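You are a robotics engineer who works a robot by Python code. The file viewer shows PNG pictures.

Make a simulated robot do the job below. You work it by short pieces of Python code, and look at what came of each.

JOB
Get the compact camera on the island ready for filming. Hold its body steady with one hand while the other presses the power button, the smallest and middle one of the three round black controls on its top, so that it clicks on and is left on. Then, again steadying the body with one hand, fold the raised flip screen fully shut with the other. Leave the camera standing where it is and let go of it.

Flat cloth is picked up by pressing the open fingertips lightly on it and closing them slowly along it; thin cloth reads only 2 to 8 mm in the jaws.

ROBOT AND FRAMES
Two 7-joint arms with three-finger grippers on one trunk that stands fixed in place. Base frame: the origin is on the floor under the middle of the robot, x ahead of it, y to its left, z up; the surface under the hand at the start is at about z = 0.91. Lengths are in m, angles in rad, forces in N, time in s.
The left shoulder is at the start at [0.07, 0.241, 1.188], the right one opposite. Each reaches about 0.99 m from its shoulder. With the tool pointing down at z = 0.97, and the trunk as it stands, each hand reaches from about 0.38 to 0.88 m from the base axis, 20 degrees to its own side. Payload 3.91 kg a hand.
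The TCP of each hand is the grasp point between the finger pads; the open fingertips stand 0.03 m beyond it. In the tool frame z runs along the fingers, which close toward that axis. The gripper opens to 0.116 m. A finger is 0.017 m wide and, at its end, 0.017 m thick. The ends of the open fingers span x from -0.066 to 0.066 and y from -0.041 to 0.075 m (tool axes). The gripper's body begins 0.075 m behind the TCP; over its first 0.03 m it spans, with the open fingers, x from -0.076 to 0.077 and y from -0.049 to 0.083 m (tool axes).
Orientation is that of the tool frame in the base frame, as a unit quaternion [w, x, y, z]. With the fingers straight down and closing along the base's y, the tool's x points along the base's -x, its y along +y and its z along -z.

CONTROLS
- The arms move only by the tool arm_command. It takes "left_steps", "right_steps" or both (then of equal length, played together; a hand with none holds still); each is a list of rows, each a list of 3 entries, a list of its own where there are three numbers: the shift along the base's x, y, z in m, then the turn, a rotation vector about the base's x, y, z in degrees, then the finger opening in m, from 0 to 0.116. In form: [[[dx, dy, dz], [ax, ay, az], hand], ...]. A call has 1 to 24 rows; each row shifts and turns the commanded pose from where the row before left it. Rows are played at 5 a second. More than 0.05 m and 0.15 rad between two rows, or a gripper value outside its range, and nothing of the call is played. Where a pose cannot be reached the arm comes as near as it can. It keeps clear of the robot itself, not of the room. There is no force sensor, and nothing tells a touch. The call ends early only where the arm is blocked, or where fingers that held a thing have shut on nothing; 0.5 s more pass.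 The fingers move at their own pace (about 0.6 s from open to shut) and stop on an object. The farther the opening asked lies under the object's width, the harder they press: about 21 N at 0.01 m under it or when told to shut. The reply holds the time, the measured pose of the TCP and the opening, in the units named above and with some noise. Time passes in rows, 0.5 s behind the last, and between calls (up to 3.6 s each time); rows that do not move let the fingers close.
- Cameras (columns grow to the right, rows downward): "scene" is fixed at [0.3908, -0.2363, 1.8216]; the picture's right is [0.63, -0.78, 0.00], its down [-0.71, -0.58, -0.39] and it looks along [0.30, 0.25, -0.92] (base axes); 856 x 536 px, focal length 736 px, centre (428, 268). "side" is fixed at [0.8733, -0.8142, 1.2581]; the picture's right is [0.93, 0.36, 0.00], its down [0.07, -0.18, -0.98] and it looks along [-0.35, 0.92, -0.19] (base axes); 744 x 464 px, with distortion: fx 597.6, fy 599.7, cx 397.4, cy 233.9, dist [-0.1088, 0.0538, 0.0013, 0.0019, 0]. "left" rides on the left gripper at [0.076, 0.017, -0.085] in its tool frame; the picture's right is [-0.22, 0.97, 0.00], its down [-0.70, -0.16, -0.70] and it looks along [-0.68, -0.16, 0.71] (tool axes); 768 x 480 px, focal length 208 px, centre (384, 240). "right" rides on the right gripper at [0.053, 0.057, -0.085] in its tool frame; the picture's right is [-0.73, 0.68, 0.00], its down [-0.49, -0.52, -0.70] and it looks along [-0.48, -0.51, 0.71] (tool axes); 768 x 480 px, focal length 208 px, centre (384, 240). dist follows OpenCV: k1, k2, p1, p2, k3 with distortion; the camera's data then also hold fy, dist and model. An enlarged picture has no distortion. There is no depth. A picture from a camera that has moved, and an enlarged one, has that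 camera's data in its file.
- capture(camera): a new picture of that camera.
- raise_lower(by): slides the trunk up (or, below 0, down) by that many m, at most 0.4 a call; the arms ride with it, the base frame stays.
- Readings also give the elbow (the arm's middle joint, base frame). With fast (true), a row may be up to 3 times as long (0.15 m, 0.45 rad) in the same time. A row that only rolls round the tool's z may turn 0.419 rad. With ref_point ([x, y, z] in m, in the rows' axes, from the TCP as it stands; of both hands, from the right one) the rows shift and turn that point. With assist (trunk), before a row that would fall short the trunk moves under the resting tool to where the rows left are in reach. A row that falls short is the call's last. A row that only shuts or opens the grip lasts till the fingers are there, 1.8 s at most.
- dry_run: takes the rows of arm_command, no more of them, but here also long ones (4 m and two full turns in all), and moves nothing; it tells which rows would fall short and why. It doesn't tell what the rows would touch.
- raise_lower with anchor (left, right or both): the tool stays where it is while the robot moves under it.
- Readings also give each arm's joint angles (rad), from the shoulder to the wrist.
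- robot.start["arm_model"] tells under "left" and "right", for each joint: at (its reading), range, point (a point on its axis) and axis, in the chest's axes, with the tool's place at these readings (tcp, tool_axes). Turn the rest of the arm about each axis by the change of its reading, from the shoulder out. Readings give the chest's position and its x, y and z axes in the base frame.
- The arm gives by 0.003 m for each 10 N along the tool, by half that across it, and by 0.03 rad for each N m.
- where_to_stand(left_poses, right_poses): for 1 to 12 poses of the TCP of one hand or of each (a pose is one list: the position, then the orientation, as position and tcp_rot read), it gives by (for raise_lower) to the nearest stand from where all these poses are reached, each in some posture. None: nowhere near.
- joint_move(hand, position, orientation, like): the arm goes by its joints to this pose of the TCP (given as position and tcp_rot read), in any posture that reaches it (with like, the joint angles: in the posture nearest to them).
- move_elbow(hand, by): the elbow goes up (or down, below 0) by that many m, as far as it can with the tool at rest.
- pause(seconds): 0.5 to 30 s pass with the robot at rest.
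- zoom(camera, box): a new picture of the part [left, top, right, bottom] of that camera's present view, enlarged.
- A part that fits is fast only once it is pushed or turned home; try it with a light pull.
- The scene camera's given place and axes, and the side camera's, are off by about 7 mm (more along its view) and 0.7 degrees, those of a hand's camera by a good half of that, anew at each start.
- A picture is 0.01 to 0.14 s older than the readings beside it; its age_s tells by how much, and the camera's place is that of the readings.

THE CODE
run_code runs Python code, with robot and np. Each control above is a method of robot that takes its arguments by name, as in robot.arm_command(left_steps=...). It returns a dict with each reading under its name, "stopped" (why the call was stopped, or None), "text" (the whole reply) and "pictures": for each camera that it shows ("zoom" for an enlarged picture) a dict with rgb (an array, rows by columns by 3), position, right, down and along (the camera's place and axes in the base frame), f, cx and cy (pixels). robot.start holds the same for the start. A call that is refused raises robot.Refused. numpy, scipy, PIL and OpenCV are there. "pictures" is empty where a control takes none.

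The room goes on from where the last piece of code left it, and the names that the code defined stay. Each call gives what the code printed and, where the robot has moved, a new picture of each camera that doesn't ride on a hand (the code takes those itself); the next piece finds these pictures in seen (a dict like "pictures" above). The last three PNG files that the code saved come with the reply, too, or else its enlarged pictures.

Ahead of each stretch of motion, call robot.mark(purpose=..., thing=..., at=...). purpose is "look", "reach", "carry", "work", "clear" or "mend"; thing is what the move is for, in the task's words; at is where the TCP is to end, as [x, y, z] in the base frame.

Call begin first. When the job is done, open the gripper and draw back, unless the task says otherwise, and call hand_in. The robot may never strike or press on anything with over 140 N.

Request:
begin()

```text
The code runs in /workdir/runs/start0.
clock: 0.0
left_position: [0.6012, 0.1551, 1.1596]
left_tcp_rot: [0.001, 0.0, 1.0, 0.001]
left_width: 0.1161
left_joint angles: [2.7, 0.202, 0.4, 1.63, 0.028, -1.398, 0.836]
left_elbow: [0.2532, 0.3044, 1.5053]
right_position: [0.5847, -0.4072, 1.2385]
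right_tcp_rot: [0.0, 0.001, 1.0, 0.001]
right_width: 0.1159
right_joint angles: [2.391, 1.007, 1.121, 1.492, 1.077, 2.37, 2.7]
right_elbow: [0.233, -0.5378, 1.343]
trunk travel left (down, up): [-0.725, 0.115]
chest position: [0.0047, -0.0017, 1.1884]
chest axes: [[1.0, 0.0, -0.0039], [0.0, 1.0, 0.0012], [0.0039, -0.0012, 1.0]]
at 0 s; pictures: scene, side
```

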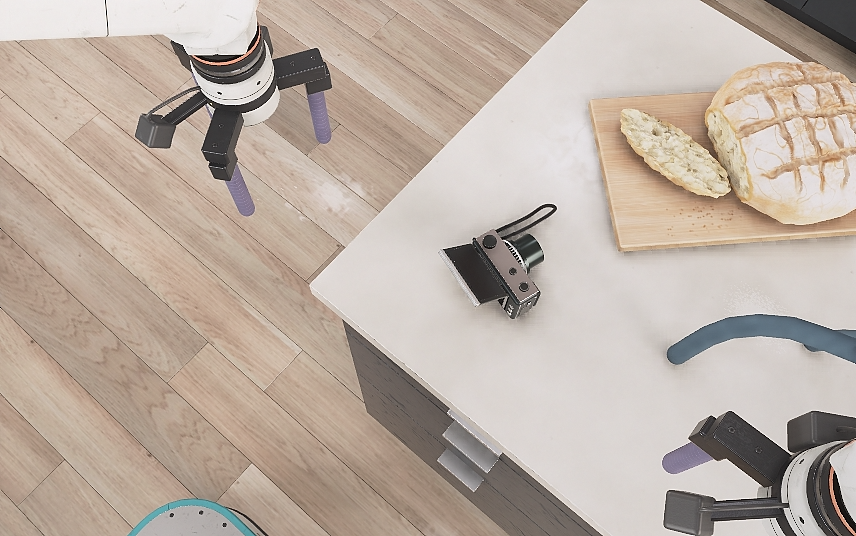

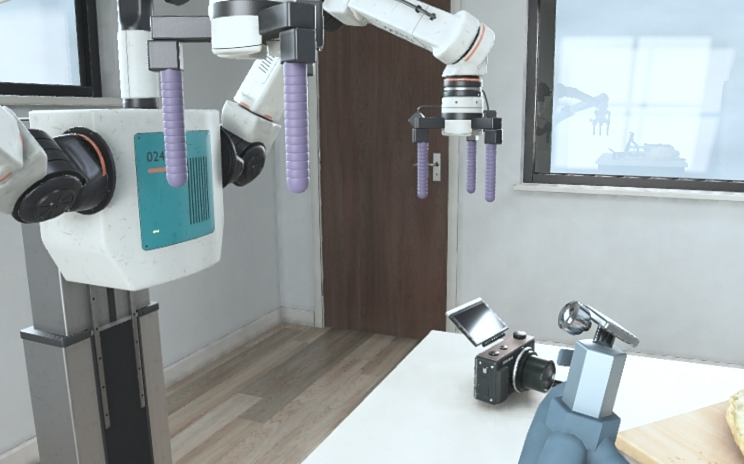

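```python
from PIL import Image
import json
print(robot.start.keys())
print(robot.start['arm_model'])
def sv(p,name):
    Image.fromarray(np.asarray(p['rgb']).astype(np.uint8)).save(name)
def meta(p): return {k:(v if k!='rgb' else v.shape) for k,v in p.items()}
z1=robot.zoom(camera='scene',box=[420,185,580,335])['pictures']['zoom']; sv(z1,'z1.png')
z2=robot.zoom(camera='side',box=[430,285,590,420])['pictures']['zoom']; sv(z2,'z2.png')
print(meta(z1)); print(meta(z2))
for k,p in robot.start['pictures'].items(): print(k,meta(p))
```

```text
dict_keys(['stopped', 'text', 'clock', 'left_position', 'left_tcp_rot', 'left_width', 'left_joint angles', 'left_elbow', 'right_position', 'right_tcp_rot', 'right_width', 'right_joint angles', 'right_elbow', 'trunk travel left (down, up)', 'chest position', 'chest axes', 'pictures', 'arm_model'])
{'left': {'at': [2.7002, 0.20263, 0.39916, 1.63066, 0.02827, -1.39836, 0.83601], 'range': [[-1.15192, 2.96706], [-0.40143, 2.56563], [-2.56563, 2.56563], [0.03491, 2.51327], [-2.86234, 2.86234], [-2.86234, 2.86234], [-3.00197, 3.00197]], 'point': [[0.0654, 0.1665, 0.0004], [0.0654, 0.2424, 0.0003], [0.1115, 0.2649, 0.0988], [0.2473, 0.3049, 0.3183], [0.3674, 0.2617, 0.3001], [0.5904, 0.1577, 0.2015], [0.5909, 0.1576, 0.1465]], 'axis': [[0.0, -1.0, 0.0012], [-0.9058, 0.0005, 0.4237], [-0.4151, -0.2022, -0.887], [0.2735, 0.9022, -0.3337], [-0.8413, 0.3925, 0.3717], [-0.6461, -0.5802, 0.496], [-0.0078, 0.0014, 1.0]], 'slides': [False, False, False, False, False, False, False], 'tcp': [0.5922, 0.1573, -0.0235], 'tool_axes': [[-1.0, -0.0006, -0.0078], [-0.0005, 1.0, -0.0014], [0.0078, -0.0014, -1.0]]}, 'right': {'at': [2.39058, 1.00671, 1.1212, 1.49191, 1.07704, 2.36963, 2.69968], 'range': [[-1.15192, 2.96706], [-0.40143, 2.56563], [-2.56563, 2.56563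], [0.03491, 2.51327], [-2.86234, 2.86234], [-2.86234, 2.86234], [-3.00197, 3.00197]], 'point': [[0.0654, -0.1637, 0.0008], [0.0654, -0.2396, 0.0009], [0.1058, -0.3334, 0.0446], [0.2271, -0.5365, 0.155], [0.3443, -0.5135, 0.2036], [0.5728, -0.4038, 0.2812], [0.5732, -0.4038, 0.2262]], 'axis': [[0.0, -1.0, 0.0012], [0.7336, -0.0008, -0.6795], [0.3633, -0.8446, 0.3933], [-0.4111, 0.2335, 0.8812], [0.8621, 0.4138, 0.2926], [0.3739, 0.7822, -0.4985], [0.0069, -0.0011, -1.0]], 'slides': [False, False, False, False, False, False, False], 'tcp': [0.5744, -0.404, 0.0562], 'tool_axes': [[-1.0, 0.0002, -0.0069], [0.0002, 1.0, -0.0011], [0.0069, -0.0011, -1.0]]}}
{'position': array([ 0.3908, -0.2363,  1.8216]), 'right': array([ 0.6313, -0.7755,  0.    ]), 'down': array([-0.7132, -0.5806, -0.3928]), 'along': array([ 0.3046,  0.248 , -0.9196]), 'f': 2631.1, 'cx': 170.7, 'cy': 296.6, 'age_s': 0.086, 'rgb': (536, 856, 3)}
{'position': array([ 0.8733, -0.8142,  1.2581]), 'right': array([0.9327, 0.3607, 0.    ]), 'down': array([ 0.0685, -0.1771, -0.9818]), 'along': array([-0.3541,  0.9157, -0.1899]), 'f': 2002.5, 'cx': -11.0, 'cy': -170.7, 'age_s': 0.04, 'rgb': (462, 744, 3)}
scene {'position': array([ 0.3908, -0.2363,  1.8216]), 'right': array([ 0.6313, -0.7755,  0.    ]), 'down': array([-0.7132, -0.5806, -0.3928]), 'along': array([ 0.3046,  0.248 , -0.9196]), 'f': 736.3, 'cx': 428.0, 'cy': 268.0, 'age_s': 0.086, 'rgb': (536, 856, 3)}
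right {'position': array([ 0.5316, -0.3491,  1.3224]), 'right': array([ 7.318e-01,  6.816e-01, -3.000e-04]), 'down': array([ 0.4878, -0.5234,  0.6986]), 'along': array([ 0.4759, -0.5114, -0.7155]), 'f': 208.4, 'cx': 384.0, 'cy': 240.0, 'age_s': 0.017, 'rgb': (480, 768, 3)}
left {'position': array([0.5255, 0.1716, 1.2435]), 'right': array([0.2228, 0.9749, 0.0015]), 'down': array([ 0.6953, -0.16  ,  0.7007]), 'along': array([ 0.6833, -0.1551, -0.7134]), 'f': 208.4, 'cx': 384.0, 'cy': 240.0, 'age_s': 0.043, 'rgb': (480, 768, 3)}
side {'position': array([ 0.8733, -0.8142,  1.2581]), 'right': array([0.9327, 0.3607, 0.    ]), 'down': array([ 0.0685, -0.1771, -0.9818]), 'along': array([-0.3541,  0.9157, -0.1899]), 'f': 597.6, 'cx': 397.4, 'cy': 233.9, 'fy': 599.7, 'dist': array([-0.1088,  0.0538,  0.0013,  0.0019,  0.    ]), 'model': 'radial', 'age_s': 0.04, 'rgb': (464, 744, 3)}
at 0 s; pictures: z1.png, z2.png
```

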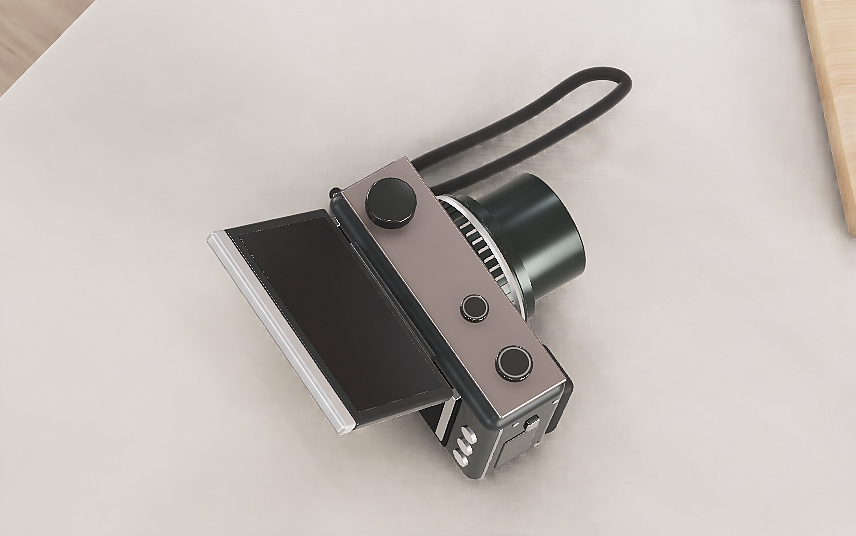

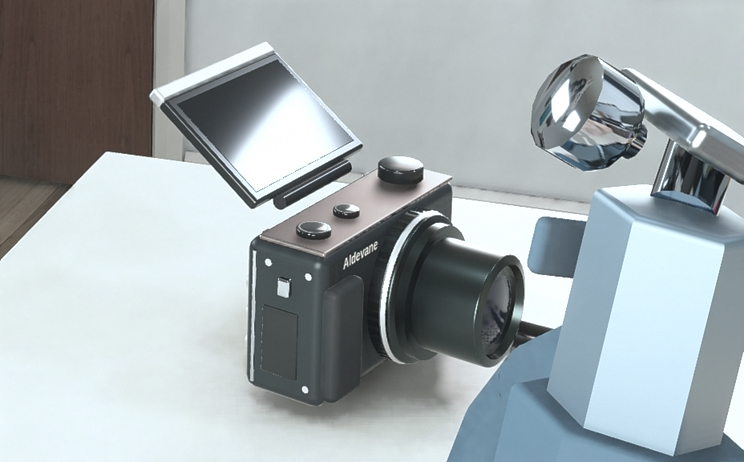

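```python
L0=robot.capture(camera='left')['pictures']['left']; R0=robot.capture(camera='right')['pictures']['right']
sv(L0,'l0.png'); sv(R0,'r0.png')
z3=robot.zoom(camera='side',box=[380,80,540,220])['pictures']['zoom']; sv(z3,'z3.png')
```

```text
at 0 s; pictures: l0.png, r0.png, z3.png
```

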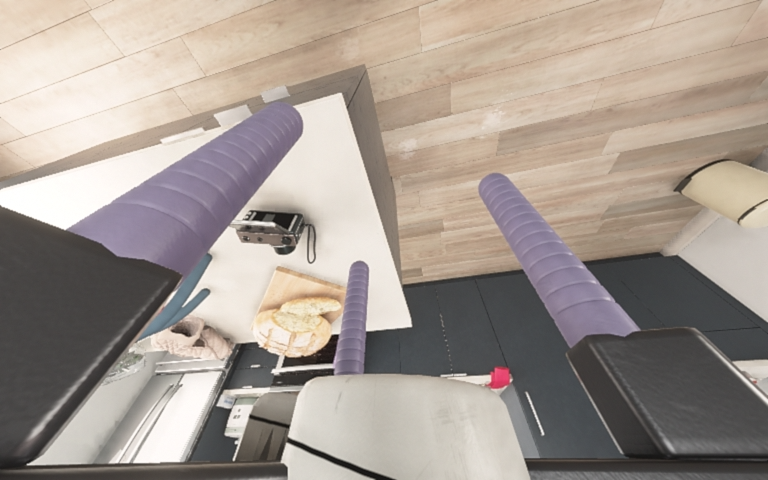

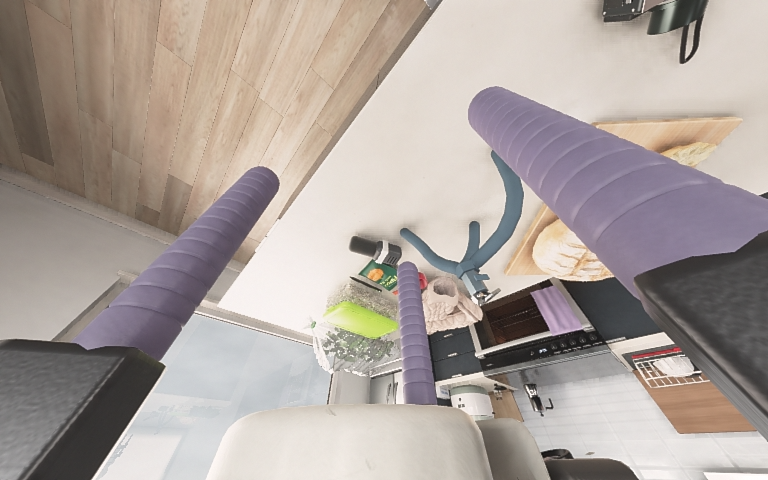

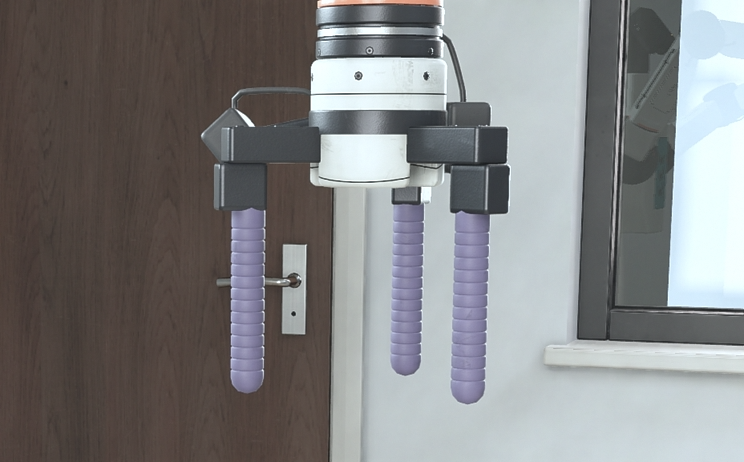

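```python
zs=robot.zoom(camera='scene',box=[425,220,567,325])['pictures']['zoom']; sv(zs,'zs.png')
zd=robot.zoom(camera='side',box=[435,290,575,410])['pictures']['zoom']; sv(zd,'zd.png')
zl=robot.zoom(camera='left',box=[210,190,338,270])['pictures']['zoom']; sv(zl,'zl.png')
for z in (zs,zd,zl): print(meta(z))
```

```text
{'position': array([ 0.3908, -0.2363,  1.8216]), 'right': array([ 0.6313, -0.7755,  0.    ]), 'down': array([-0.7132, -0.5806, -0.3928]), 'along': array([ 0.3046,  0.248 , -0.9196]), 'f': 3758.8, 'cx': 80.9, 'cy': 245.0, 'age_s': 0.086, 'rgb': (536, 856, 3)}
{'position': array([ 0.8733, -0.8142,  1.2581]), 'right': array([0.9327, 0.3607, 0.    ]), 'down': array([ 0.0685, -0.1771, -0.9818]), 'along': array([-0.3541,  0.9157, -0.1899]), 'f': 2257.0, 'cx': -39.5, 'cy': -211.4, 'age_s': 0.04, 'rgb': (462, 744, 3)}
{'position': array([0.5255, 0.1716, 1.2435]), 'right': array([0.2228, 0.9749, 0.0015]), 'down': array([ 0.6953, -0.16  ,  0.7007]), 'along': array([ 0.6833, -0.1551, -0.7134]), 'f': 1250.3, 'cx': 1044.0, 'cy': 300.0, 'age_s': 0.043, 'rgb': (480, 768, 3)}
at 0 s; pictures: zs.png, zd.png, zl.png
```

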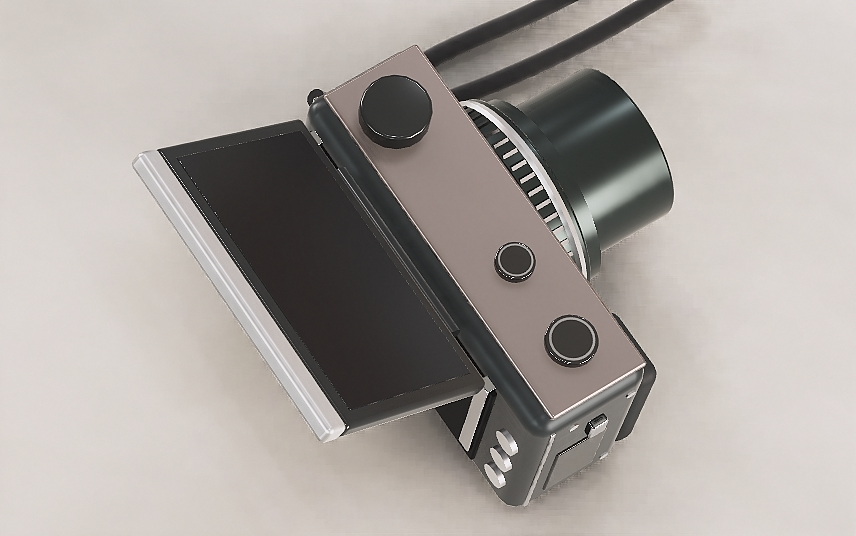

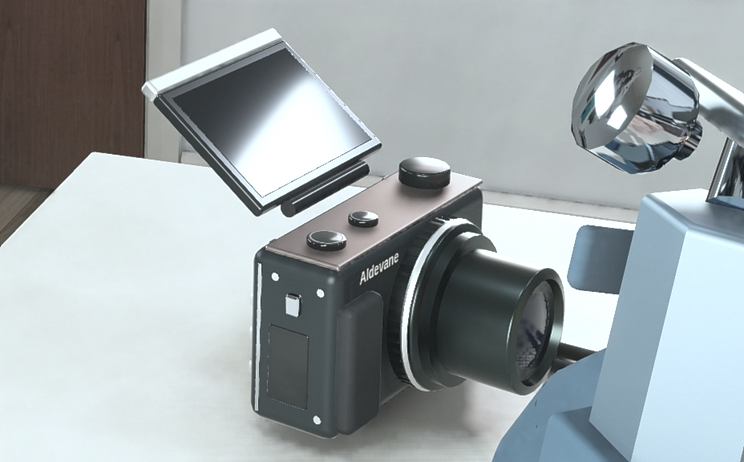

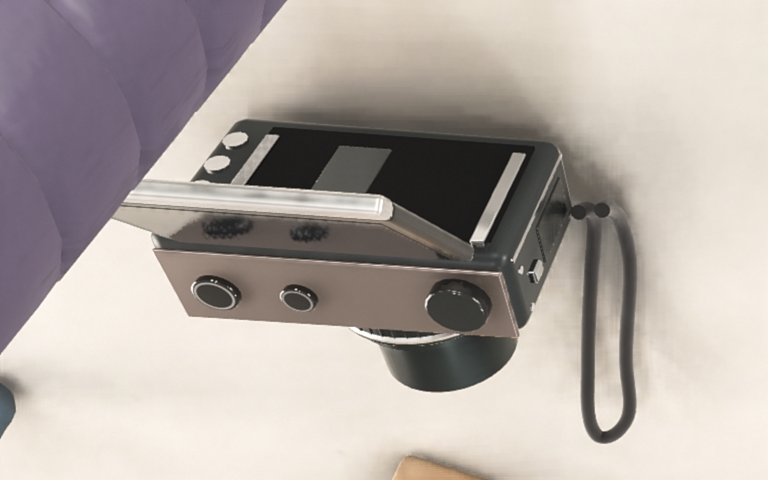

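```python
def ray(p,uv):
    d=np.array(p['along'])+np.array(p['right'])*(uv[0]-p['cx'])/p['f']+np.array(p['down'])*(uv[1]-p['cy'])/p.get('fy',p['f'])
    return np.array(p['position'],float),d/np.linalg.norm(d)
def proj(p,X):
    v=np.array(X)-p['position']; z=v@p['along']
    return np.array([p['cx']+p['f']*(v@p['right'])/z,p['cy']+p.get('fy',p['f'])*(v@p['down'])/z])
def tri(obs):
    A=np.zeros((3,3));b=np.zeros(3)
    for p,uv in obs:
        o,d=ray(p,uv);M=np.eye(3)-np.outer(d,d);A+=M;b+=M@o
    X=np.linalg.solve(A,b)
    return X,[np.linalg.norm(np.cross(X-ray(p,uv)[0],ray(p,uv)[1])) for p,uv in obs]
def onz(p,uv,z):
    o,d=ray(p,uv);return o+d*(z-o[2])/d[2]
np.set_printoptions(precision=4,suppress=True)
F={'RL':[(zs,(325,97)),(zl,(501,272))],
'FL':[(zs,(416,45)),(zd,(482,180)),(zl,(518,337))],
'FR':[(zs,(645,363)),(zd,(336,268)),(zl,(189,316))],
'RR':[(zs,(553,417)),(zd,(267,246)),(zl,(153,250))],
'pow':[(zs,(515,260)),(zd,(363,216)),(zl,(296,299))],
'shut':[(zs,(572,338)),(zd,(326,237)),(zl,(213,293))],
'dial':[(zs,(396,107)),(zd,(424,165)),(zl,(456,307))],
'sTL':[(zs,(137,158)),(zd,(273,31)),(zl,(388,205))],
'sTR':[(zs,(327,438)),(zd,(145,88))],
}
for k,o in F.items():
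    X,e=tri(o);print(k,X,np.array(e))
```

```text
RL [ 0.7334 -0.0334  0.9834] [0.0037 0.0037]
FL [ 0.7673 -0.0442  0.9734] [0.0058 0.0055 0.0074]
FR [ 0.7351 -0.1375  0.9729] [0.0046 0.0056 0.0065]
RR [ 0.7097 -0.1284  0.9731] [0.0045 0.0063 0.007 ]
pow [ 0.7352 -0.0981  0.9758] [0.0051 0.0061 0.0075]
shut [ 0.7275 -0.1206  0.9757] [0.0047 0.0062 0.0074]
dial [ 0.7477 -0.0516  0.9787] [0.0054 0.0057 0.0078]
sTL [ 0.6847 -0.0193  1.0122] [0.005  0.0062 0.0076]
sTR [ 0.6607 -0.0903  1.0059] [0.0015 0.0015]
at 0 s; pictures: none, as the robot has not moved
```

```python
import cv2
from scipy.spatial.transform import Rotation as Rot
def Z(cam,box):
    r=robot.zoom(camera=cam,box=box); p=r['pictures']['zoom']; p['cam']=cam; return p
def C(cam):
    r=robot.capture(camera=cam); p=r['pictures'][cam]; p['cam']=cam; return p
r=robot.capture(camera='scene'); print(r.keys()); print(r['text'])
sc_l=Z('scene',[170,70,400,225]); sc_r=Z('scene',[640,410,790,504])
sd_l=Z('side',[400,125,530,210]); sd_r=Z('side',[130,55,350,205])
def montage(ps,name,cols=2):
    ims=[np.asarray(p['rgb'] if isinstance(p,dict) else p).astype(np.uint8) for p in ps]
    h=max(i.shape[0] for i in ims);w=max(i.shape[1] for i in ims)
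    rows=(len(ims)+cols-1)//cols
    M=np.zeros((h*rows,w*cols,3),np.uint8)
    for k,i in enumerate(ims): M[(k//cols)*h:(k//cols)*h+i.shape[0],(k%cols)*w:(k%cols)*w+i.shape[1]]=i
    Image.fromarray(M).save(name)
montage([sc_l,sc_r,sd_l,sd_r],'m.png')
def purple(p):
    im=np.asarray(p['rgb']).astype(np.float32); im=cv2.GaussianBlur(im,(0,0),1.0)
    s=(im[...,2]-im[...,1])/(im.sum(-1)/3+10)
    s2=(im[...,0]-im[...,1])/(im.sum(-1)/3+10)
    return (s>0.09)&(s2>-0.02)
montage([np.repeat(purple(p)[...,None]*255,3,-1) for p in (sc_l,sc_r,sd_l,sd_r,L0,R0)],'mm.png')
```

```text
dict_keys(['stopped', 'text', 'taken', 'pictures'])
taken
at 0 s; pictures: m.png, mm.png
```

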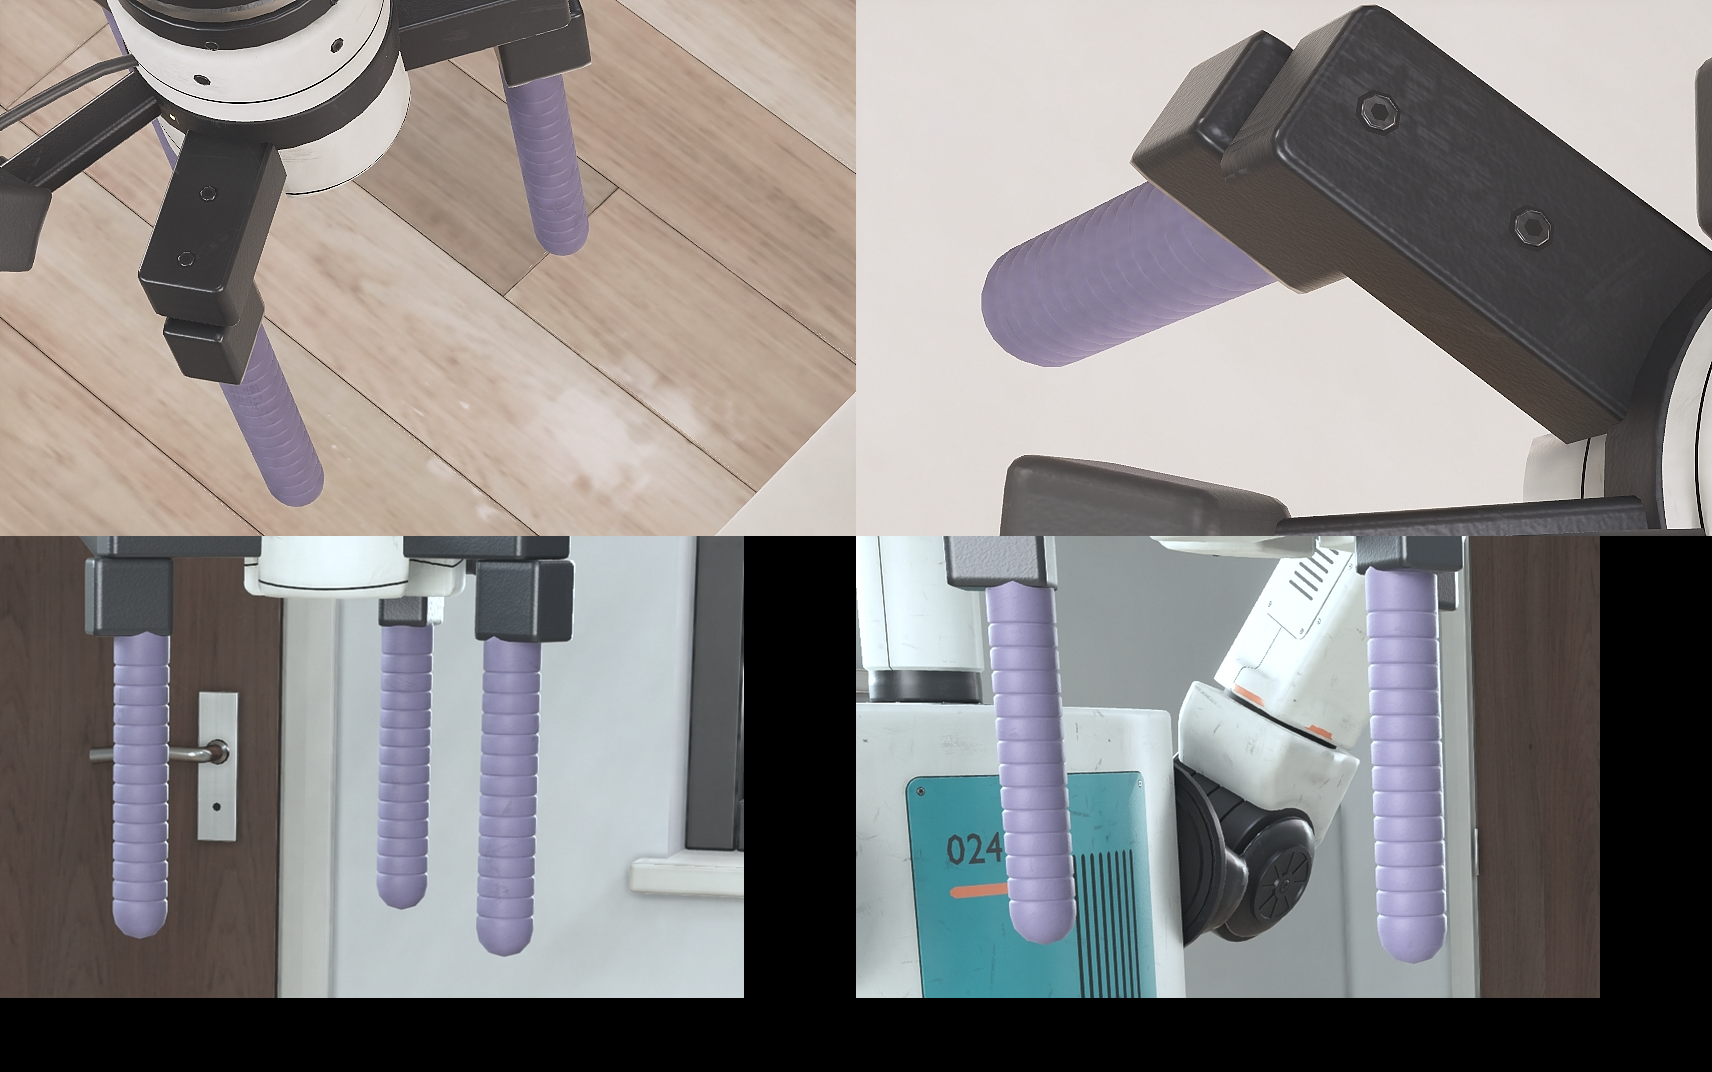

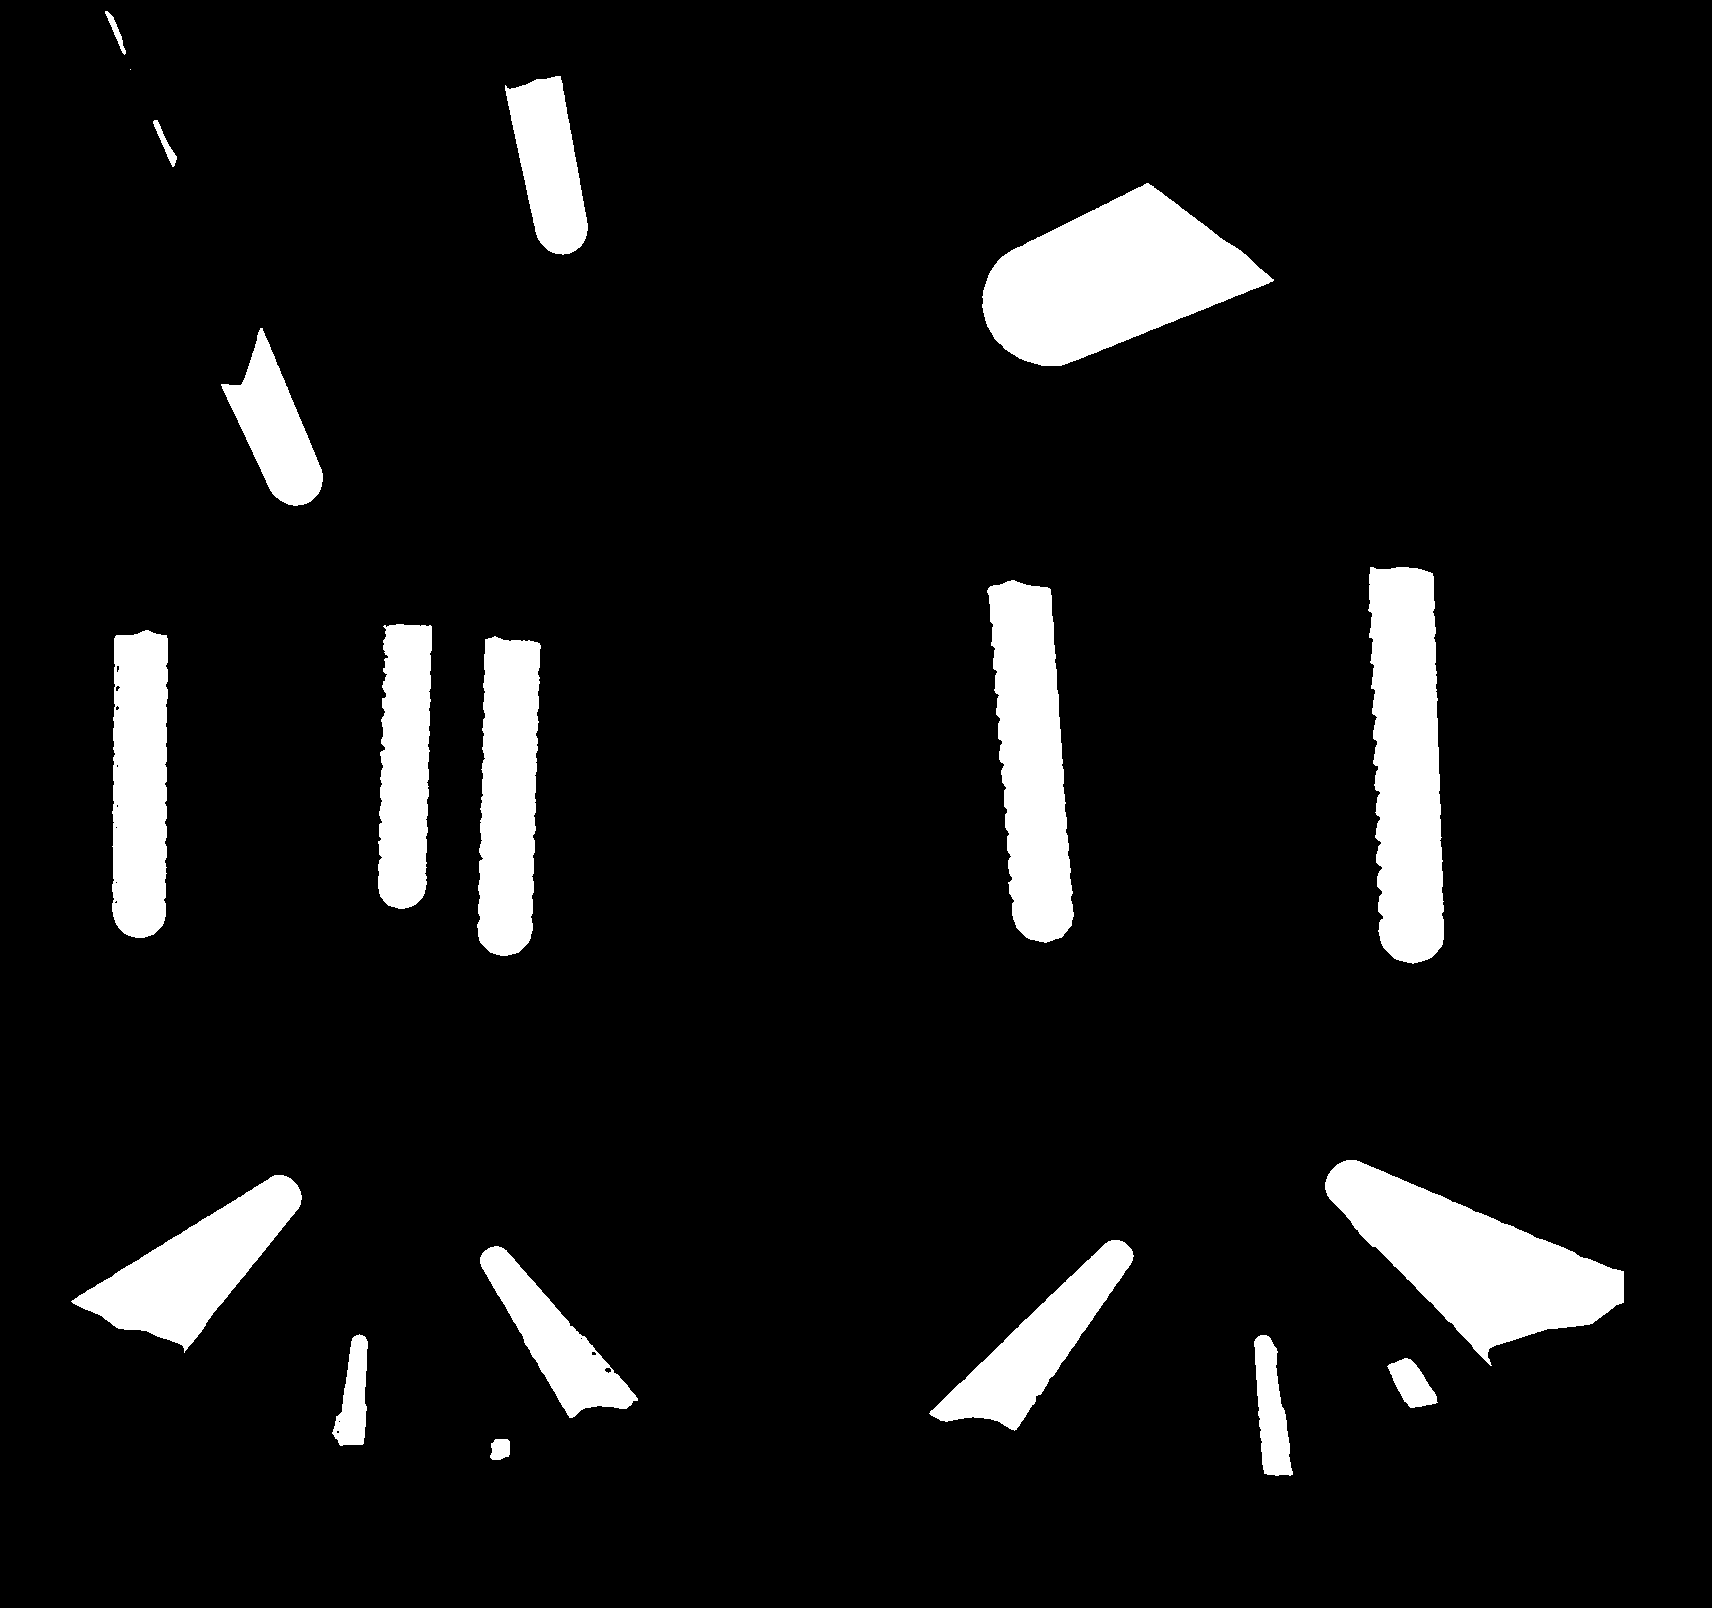

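```python
zr=Z('right',[590,0,768,135]); 
a1=Z('scene',[280,250,422,339]); a2=Z('scene',[560,85,702,174]); a3=Z('scene',[570,200,712,289])
b1=Z('left',[290,55,418,135]); b2=Z('left',[245,245,373,325]); c1=Z('side',[390,300,514,377]); c2=Z('side',[600,385,724,462])
montage([a1,a2,a3,zr],'m1.png'); montage([b1,b2,c1,c2],'m2.png')
```

```text
at 0 s; pictures: m1.png, m2.png
```

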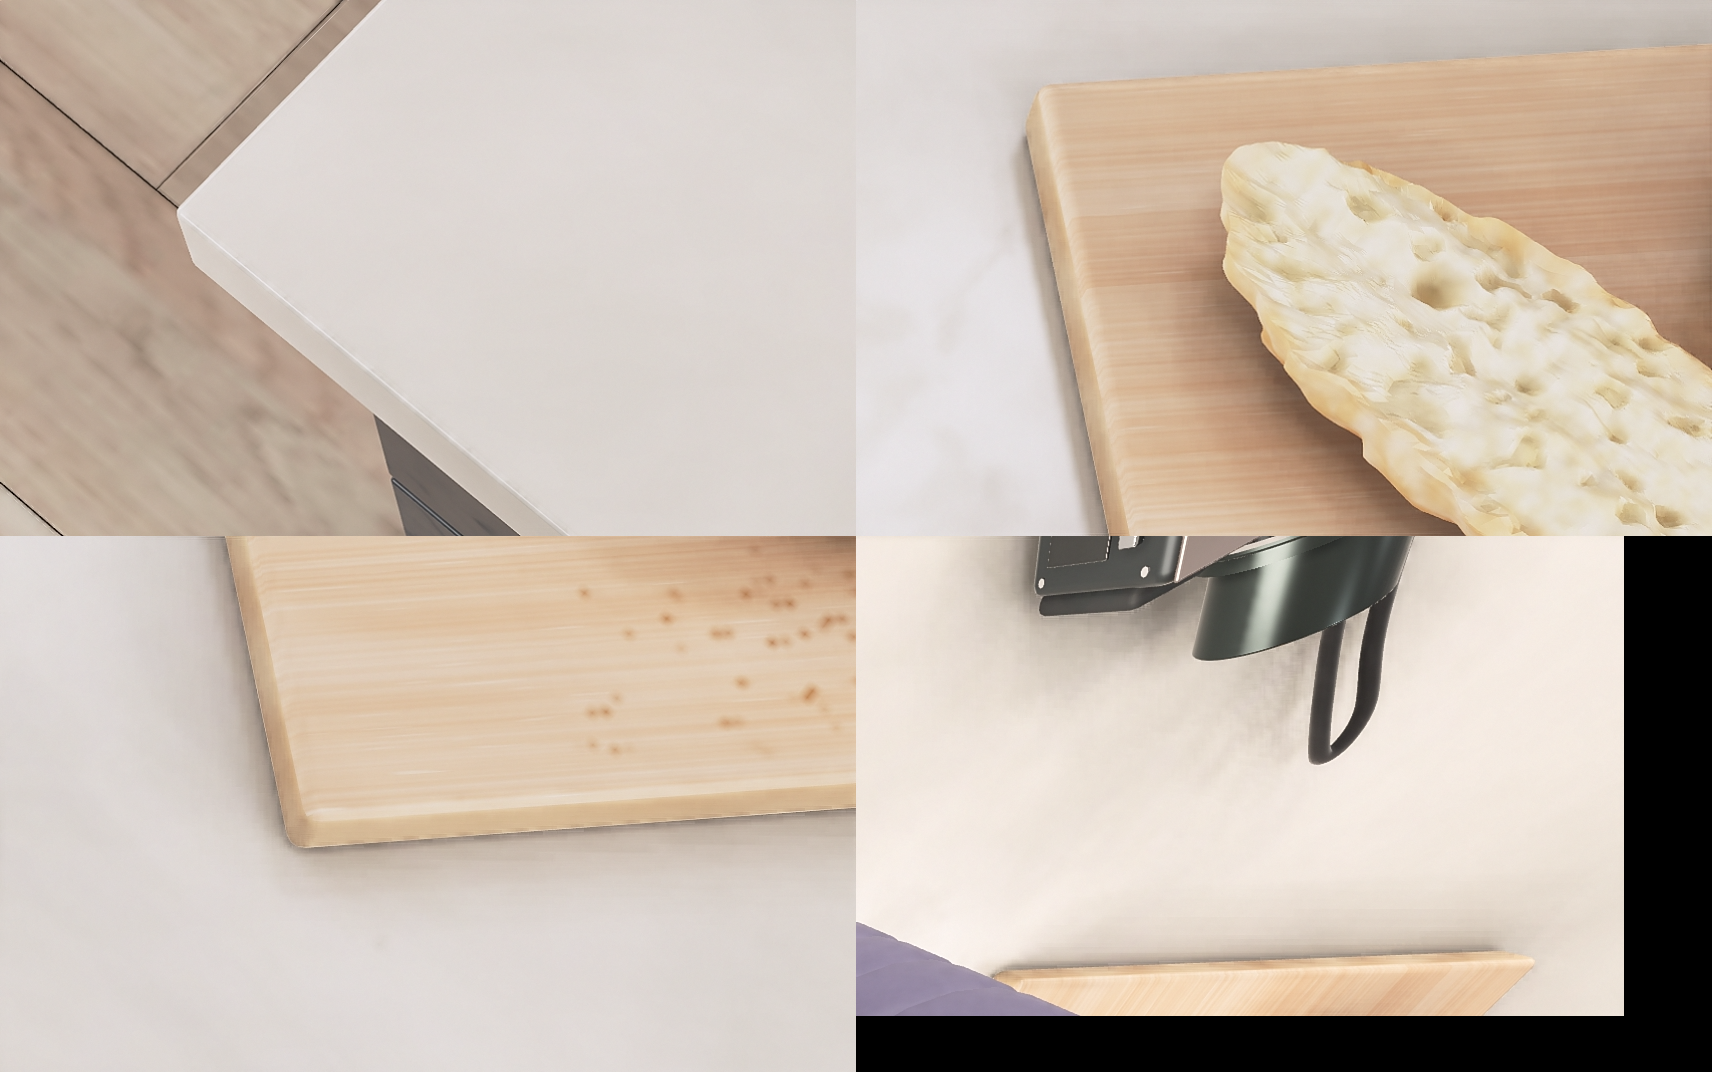

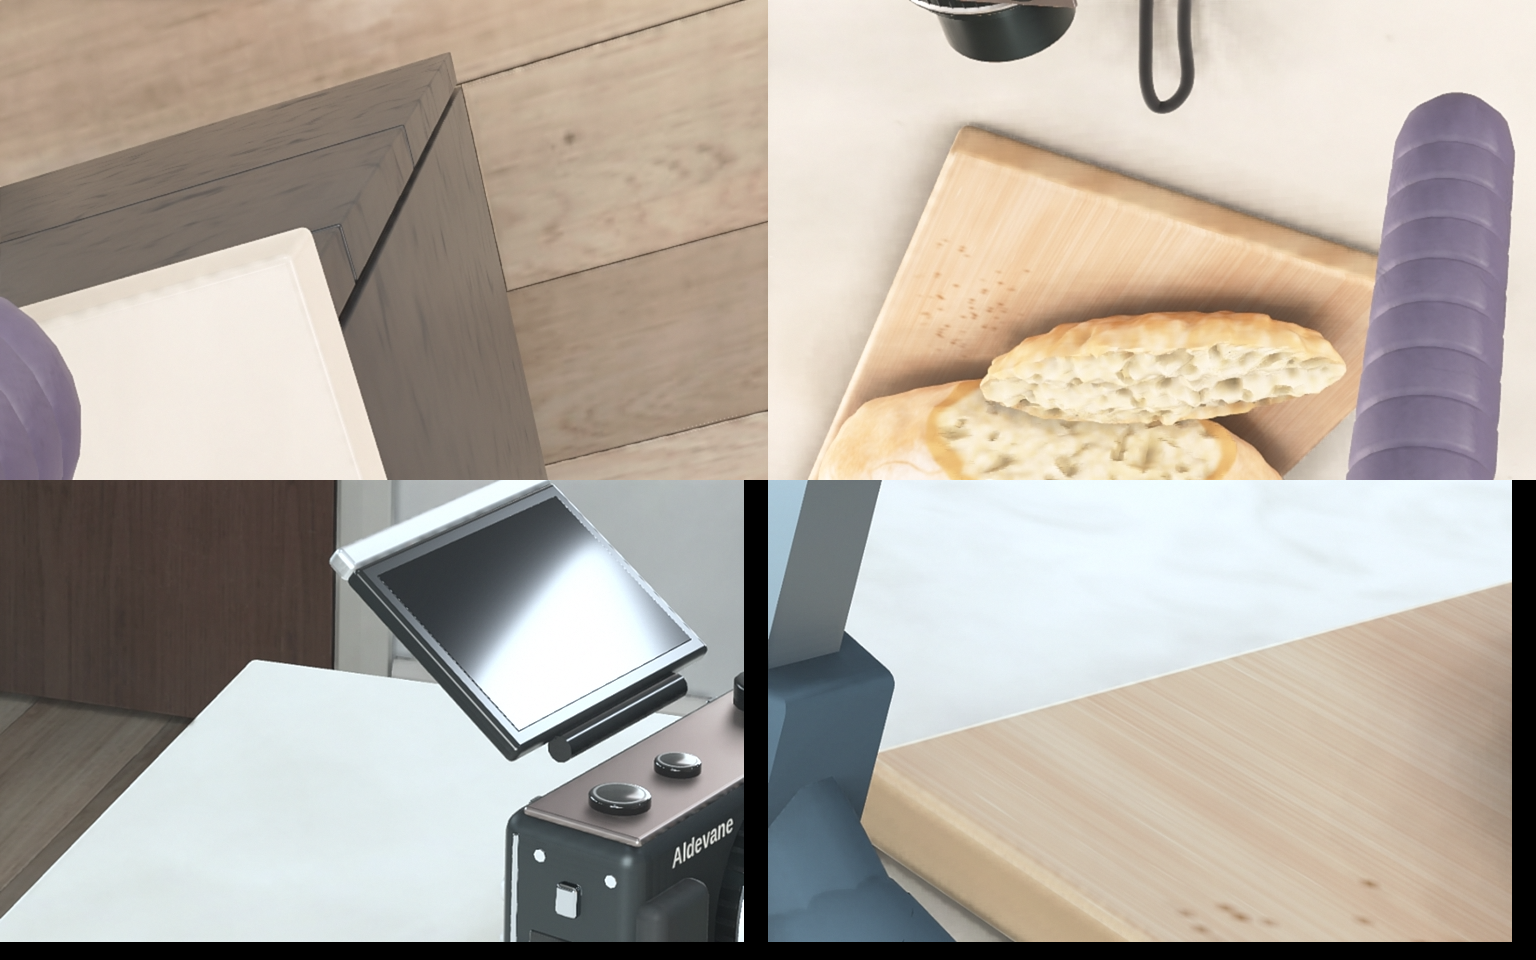

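```python
from scipy.optimize import least_squares
def qR(q): return Rot.from_quat([q[1],q[2],q[3],q[0]]).as_matrix()
def Rq(R):
    q=Rot.from_matrix(R).as_quat(); return [q[3],q[0],q[1],q[2]]
def state(r): return {h:(np.array(r[h+'_position'],float),qR(r[h+'_tcp_rot']),float(r[h+'_width'])) for h in ('left','right')}
S0=state(robot.start)
FR_=0.0085
def fing_tool(w):
    rr=w/2+FR_
    return [np.array([rr*np.cos(a),rr*np.sin(a),0.03-FR_]) for a in np.radians([90,210,330])]
def fingers(st):
    P,R,w=st
    return [(P+R@f,R[:,2]) for f in fing_tool(w)]
for p,c in ((zs,'scene'),(zd,'side'),(zl,'left'),(z1,'scene'),(z2,'side'),(L0,'left'),(R0,'right')): p['cam']=c
CAMS=['scene','side','left','right']
corr={c:np.zeros(6) for c in CAMS}
def fix(p,cr=None):
    c=(cr or corr)[p['cam']]
    M=np.array([p['right'],p['down'],p['along']],float).T
    U,_,Vt=np.linalg.svd(M);M=U@Vt
    M2=M@Rot.from_rotvec(c[3:]).as_matrix()
    q=dict(p);q['position']=np.array(p['position'])+M@c[:3];q['right'],q['down'],q['along']=M2.T
    return q
def rays(p,uv):
    uv=np.asarray(uv,float)
    d=p['along'][None]+np.outer((uv[:,0]-p['cx'])/p['f'],p['right'])+np.outer((uv[:,1]-p['cy'])/p['f'],p['down'])
    return p['position'],d/np.linalg.norm(d,axis=1,keepdims=True)
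def capdist(o,D,c,a,L=0.2):
    # distance of rays to segment c - s a, s in [0,L]
    w=c-o; b=D@(-a); 
    s=( (D@w)*b - (w@(-a)) )/(1-b*b)
    s=np.clip(s,0,L); X=w[None]-s[:,None]*a[None]
    t=(X*D).sum(1)
    return np.linalg.norm(X-t[:,None]*D,axis=1),s,t
def contours(p,minarea=600):
    m=purple(p).astype(np.uint8)
    m=cv2.morphologyEx(m,cv2.MORPH_CLOSE,np.ones((5,5),np.uint8))
    m=cv2.resize(m,None,fx=4,fy=4,interpolation=cv2.INTER_NEAREST)
    cs,_=cv2.findContours(m,cv2.RETR_EXTERNAL,cv2.CHAIN_APPROX_NONE)
    return [(c[:,0,:]+0.5)/4 for c in cs if cv2.contourArea(c)>minarea*16]
SIL=[]
def add_sil(p,S,smax=0.055,tol=0.02,verbose=True):
    q=fix(p); out=[]
    for c in contours(p):
        o,D=rays(q,c);best=None
        for h in S:
            for i,(cc,a) in enumerate(fingers(S[h])):
                d,s,t=capdist(o,D,cc,a,0.09)
                e=np.median(np.abs(d-FR_))+(1 if np.median(t)<0 else 0)
                if best is None or e<best[0]: best=(e,h,i,s)
        e,h,i,s=best
        if e>tol: continue
        H,W=p['rgb'].shape[:2]
        k=(s<smax)&(c[:,0]>2)&(c[:,1]>2)&(c[:,0]<W-2)&(c[:,1]<H-2)
        c2=c[k]
        if len(c2)<50: continue
        c2=c2[np.linspace(0,len(c2)-1,60).astype(int)]
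        out.append((p,S[h],i,c2,h))
        if verbose: print(p['cam'],h,i,round(e,4),c2.mean(0))
    return out
for p in (sc_l,sc_r,sd_l,sd_r): SIL+=add_sil(p,S0)
for p in (L0,R0): SIL+=add_sil(p,S0,tol=0.006)
F['isl']=[(a1,(181,211)),(b1,(292,257)),(c1,(252,180))]
F['scr1']=[(zd,(320,293)),(zr,(288,36)),(zs,(630,395))]
F['scr2']=[(zd,(317,420)),(zr,(185,47)),(zs,(604,456))]
F['scr3']=[(zd,(275,277)),(zs,(574,428))]
F['board']=[(a3,(310,281)),(b2,(188,152))]
F['board2']=[(a2,(189,91)),(zr,(675,428))]
F['strap']=[(z1,(622,78)),(zl,(605,437)),(zr,(462,221))]
F['gl1']=[(zs,(178,159)),(c1,(556,16))]
F['gl2']=[(zs,(349,409)),(c1,(378,94))]
F['gl3']=[(zs,(472,373)),(c1,(519,250))]
FW={'board':3,'board2':3,'strap':4,'sTL':3,'sTR':3,'isl':2}
def bundle():
    names=list(F)
    X0=np.array([tri([(fix(p),uv) for p,uv in F[k]])[0] for k in names])
    x0=np.r_[np.concatenate([corr[c] for c in CAMS]),X0.ravel()]
    def res(x,rep=False):
        cr={c:x[6*i:6*i+6] for i,c in enumerate(CAMS)};X=x[24:].reshape(-1,3);out=[]
        cache={}
        def fx(p):
            if id(p) not in cache: cache[id(p)]=fix(p,cr)
            return cache[id(p)]
        for c in CAMS:
            k=1 if c in('scene','side') else .55
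            out.append(cr[c]/(k*np.array([.005,.005,.008,.009,.009,.009])))
        for p,st,i,c,h in SIL:
            o,D=rays(fx(p),c);cc,a=fingers(st)[i];d,s,t=capdist(o,D,cc,a)
            sg=0.001 if p['cam']==h else 0.003
            out.append((d-FR_)/sg)
            if rep: print(p['cam'],h,i,'mean %.2f sd %.2f mm'%((d-FR_).mean()*1e3,(d-FR_).std()*1e3))
        for k,XX in zip(names,X):
            es=[]
            for p,uv in F[k]:
                q=fx(p);z=(XX-q['position'])@q['along']
                e=(proj(q,XX)-np.array(uv)-0.5)*z/q['f'];out.append(e/(0.0005*FW.get(k,1)));es.append(np.linalg.norm(e)*1e3)
            if rep: print(k,XX,np.round(es,1))
        zz=[X[names.index(k)][2] for k in ('RL','FL','FR','RR')]
        out.append((np.array(zz)-np.mean(zz))/0.0004)
        return np.concatenate(out)
    s=least_squares(res,x0,loss='soft_l1',x_scale=0.001)
    res(s.x,True)
    for i,c in enumerate(CAMS): corr[c]=s.x[6*i:6*i+6];print(c,corr[c][:3],np.degrees(corr[c][3:]))
    return dict(zip(names,s.x[24:].reshape(-1,3)))
PT=bundle()
```

```text
scene left 2 0.001 [293.2167 474.0125]
scene left 1 0.0012 [559.2708 216.7167]
scene right 0 0.0054 [242.2625 279.1167]
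side left 1 0.006 [506.8333 312.5417]
side left 2 0.0063 [139.8417 300.1417]
side left 0 0.0049 [403.4333 275.55  ]
side right 2 0.0066 [179.3875 285.875 ]
side right 1 0.0075 [551.125 293.475]
left left 1 0.0013 [356.875  298.5333]
left left 0 0.0015 [517.7625 216.9708]
left left 2 0.0009 [259.1542 140.6208]
right right 1 0.002 [411.1083 298.7667]
right right 2 0.006 [235.4417 210.3583]
scene left 2 mean -0.42 sd 0.11 mm
scene left 1 mean -0.33 sd 0.15 mm
scene right 0 mean -0.72 sd 1.72 mm
side left 1 mean -0.39 sd 0.47 mm
side left 2 mean -0.17 sd 0.29 mm
side left 0 mean -0.51 sd 0.49 mm
side right 2 mean -0.75 sd 0.32 mm
side right 1 mean -0.57 sd 0.59 mm
left left 1 mean -1.14 sd 0.64 mm
left left 0 mean -0.60 sd 0.44 mm
left left 2 mean -0.47 sd 0.34 mm
right right 1 mean -0.63 sd 0.78 mm
right right 2 mean -0.74 sd 0.34 mm
RL [ 0.7381 -0.0409  0.9731] [0.2 0.2]
FL [ 0.7639 -0.0495  0.9735] [0.2 0.1 0.4]
FR [ 0.7329 -0.1437  0.9732] [0.  0.7 0.5]
RR [ 0.7074 -0.1351  0.9732] [0.1 0.1 0.2]
pow [ 0.7325 -0.1041  0.9759] [0.2 0.2 0.4]
shut [ 0.725 -0.127  0.976] [0.4 0.2 0.6]
dial [ 0.7445 -0.0572  0.979 ] [0.3 0.3 0.8]
sTL [ 0.6814 -0.0256  1.0118] [0.9 0.8 0.5]
sTR [ 0.6556 -0.1036  1.0115] [0.1 0.1]
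isl [0.5708 0.0995 0.9079] [0.6 1.3 0.9]
scr1 [ 0.7277 -0.1451  0.9641] [0.1 0.2 0.3]
scr2 [ 0.7277 -0.1449  0.9202] [0.1 0.2 0.2]
scr3 [ 0.7115 -0.1398  0.965 ] [0. 0.]
board [ 0.8762 -0.1845  0.9245] [0.4 0.4]
board2 [ 1.0419 -0.019   0.9253] [0.3 0.3]
strap [ 0.8645 -0.0832  0.9269] [1.6 1.3 1.2]
gl1 [ 0.6881 -0.0331  1.009 ] [0.1 0.1]
gl2 [ 0.6651 -0.1027  1.0091] [0. 0.]
gl3 [ 0.7004 -0.1148  0.9822] [0. 0.]
scene [-0.0013  0.0047  0.0054] [-0.3402  0.5752 -1.21  ]
side [-0.0038 -0.0015 -0.0069] [ 0.0821 -0.4796  0.1486]
left [ 0.0019 -0.0013 -0.0002] [-0.2729 -0.0973  0.006 ]
right [-0.0001  0.002   0.0097] [ 0.3958 -0.0937 -0.0505]
at 0 s; pictures: none, as the robot has not moved
```

```python
G=np.array([0.0082,0.0,0.0])  # visual radius, dz of tip centre, d radial
def fing_tool(w,g=None):
    g=G if g is None else g
    rr=w/2+FR_+g[2]
    return [np.array([rr*np.cos(a),rr*np.sin(a),0.03-FR_+g[1]]) for a in np.radians([90,210,330])]
def fingers(st,g=None):
    P,R,w=st
    return [(P+R@f,R[:,2]) for f in fing_tool(w,g)]
def clean(L,thr=0.0012):
    out=[]
    for p,st,i,c,h in L:
        o,D=rays(fix(p),c);cc,a=fingers(st)[i];d,s,t=capdist(o,D,cc,a)
        k=np.abs(d-np.median(d))<thr
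        out.append((p,st,i,c[k],h))
    return out
def bundle(rep=True):
    global G
    names=list(F)
    X0=np.array([tri([(fix(p),uv) for p,uv in F[k]])[0] for k in names])
    x0=np.r_[np.concatenate([corr[c] for c in CAMS]),G,X0.ravel()]
    def res(x,rep=False):
        cr={c:x[6*i:6*i+6] for i,c in enumerate(CAMS)};g=x[24:27];X=x[27:].reshape(-1,3);out=[(g-[0.0085,0,0])/0.001]
        cache={}
        def fx(p):
            if id(p) not in cache: cache[id(p)]=fix(p,cr)
            return cache[id(p)]
        for c in CAMS:
            k=1 if c in('scene','side') else .55
            out.append(cr[c]/(k*np.array([.005,.005,.008,.009,.009,.009])))
        for p,st,i,c,h in SIL:
            o,D=rays(fx(p),c);cc,a=fingers(st,g)[i];d,s,t=capdist(o,D,cc,a)
            sg=0.001 if p['cam']==h else 0.003
            out.append((d-g[0])/sg)
            if rep: print(p['cam'],h,i,len(c),'mean %.2f sd %.2f mm'%((d-g[0]).mean()*1e3,(d-g[0]).std()*1e3))
        for k,XX in zip(names,X):
            es=[]
            for p,uv in F[k]:
                q=fx(p);z=(XX-q['position'])@q['along']
                e=(proj(q,XX)-np.array(uv)-0.5)*z/q['f'];out.append(e/(0.0005*FW.get(k,1)));es.append(np.linalg.norm(e)*1e3)
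            if rep: print(k,XX,np.round(es,1))
        zz=[X[names.index(k)][2] for k in ('RL','FL','FR','RR')]
        out.append((np.array(zz)-np.mean(zz))/0.0004)
        return np.concatenate(out)
    s=least_squares(res,x0,loss='soft_l1',x_scale=0.001)
    res(s.x,rep);G=s.x[24:27];print('G',G)
    for i,c in enumerate(CAMS): corr[c]=s.x[6*i:6*i+6];print(c,corr[c][:3],np.degrees(corr[c][3:]))
    return dict(zip(names,s.x[27:].reshape(-1,3)))
SIL=[]
for p in (sc_l,sd_l,sd_r,L0,R0): SIL+=add_sil(p,S0,tol=0.004,verbose=False)
SIL+=add_sil(sc_r,S0,smax=0.035,verbose=False)
SIL=clean(SIL)
PT=bundle()
```

```text
scene left 2 60 mean 0.17 sd 0.40 mm
scene left 1 60 mean 0.25 sd 0.30 mm
side left 1 56 mean 0.24 sd 0.22 mm
side left 2 60 mean 0.49 sd 0.13 mm
side left 0 57 mean 0.11 sd 0.28 mm
side right 2 60 mean -0.01 sd 0.20 mm
side right 1 53 mean 0.01 sd 0.31 mm
left left 1 54 mean -0.65 sd 0.30 mm
left left 0 57 mean 0.07 sd 0.24 mm
left left 2 60 mean 0.13 sd 0.18 mm
right right 1 48 mean -0.25 sd 0.42 mm
right right 2 60 mean -0.03 sd 0.22 mm
right right 0 60 mean 0.34 sd 0.28 mm
scene right 0 60 mean 0.37 sd 0.24 mm
RL [ 0.7385 -0.0406  0.974 ] [0.2 0.2]
FL [ 0.7643 -0.0492  0.9743] [0.1 0.2 0.3]
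FR [ 0.7334 -0.1435  0.974 ] [0.1 0.7 0.6]
RR [ 0.7079 -0.1349  0.974 ] [0.1 0.1 0.1]
pow [ 0.733  -0.1039  0.9767] [0.2 0.2 0.3]
shut [ 0.7255 -0.1267  0.9768] [0.4 0.1 0.5]
dial [ 0.7449 -0.0569  0.9798] [0.3 0.3 0.8]
sTL [ 0.6817 -0.0254  1.0127] [0.7 0.7 0.4]
sTR [ 0.656  -0.1034  1.0122] [0.1 0.1]
isl [0.5709 0.0998 0.9086] [0.4 0.7 0.6]
scr1 [ 0.7282 -0.1449  0.9649] [0.1 0.3 0.3]
scr2 [ 0.7282 -0.1446  0.9209] [0.1 0.1 0.2]
scr3 [ 0.712  -0.1396  0.9658] [0. 0.]
board [ 0.8772 -0.1842  0.9246] [0.5 0.4]
board2 [ 1.0452 -0.0179  0.9232] [0.7 0.6]
strap [ 0.8656 -0.083   0.9269] [1.9 1.3 1.3]
gl1 [ 0.6885 -0.0328  1.0098] [0.1 0.1]
gl2 [ 0.6655 -0.1025  1.0098] [0. 0.]
gl3 [ 0.7009 -0.1146  0.9829] [0. 0.]
G [0.0077 0.0001 0.0002]
scene [-0.0005  0.0045  0.0035] [-0.2992  0.5232 -1.2201]
side [-0.0035 -0.0022 -0.0073] [ 0.0767 -0.4883  0.049 ]
left [ 0.0014 -0.0001 -0.0012] [-0.1718  0.0369 -0.0852]
right [0.0007 0.0033 0.0085] [ 0.5176 -0.2974  0.0098]
at 0 s; pictures: none, as the robot has not moved
```

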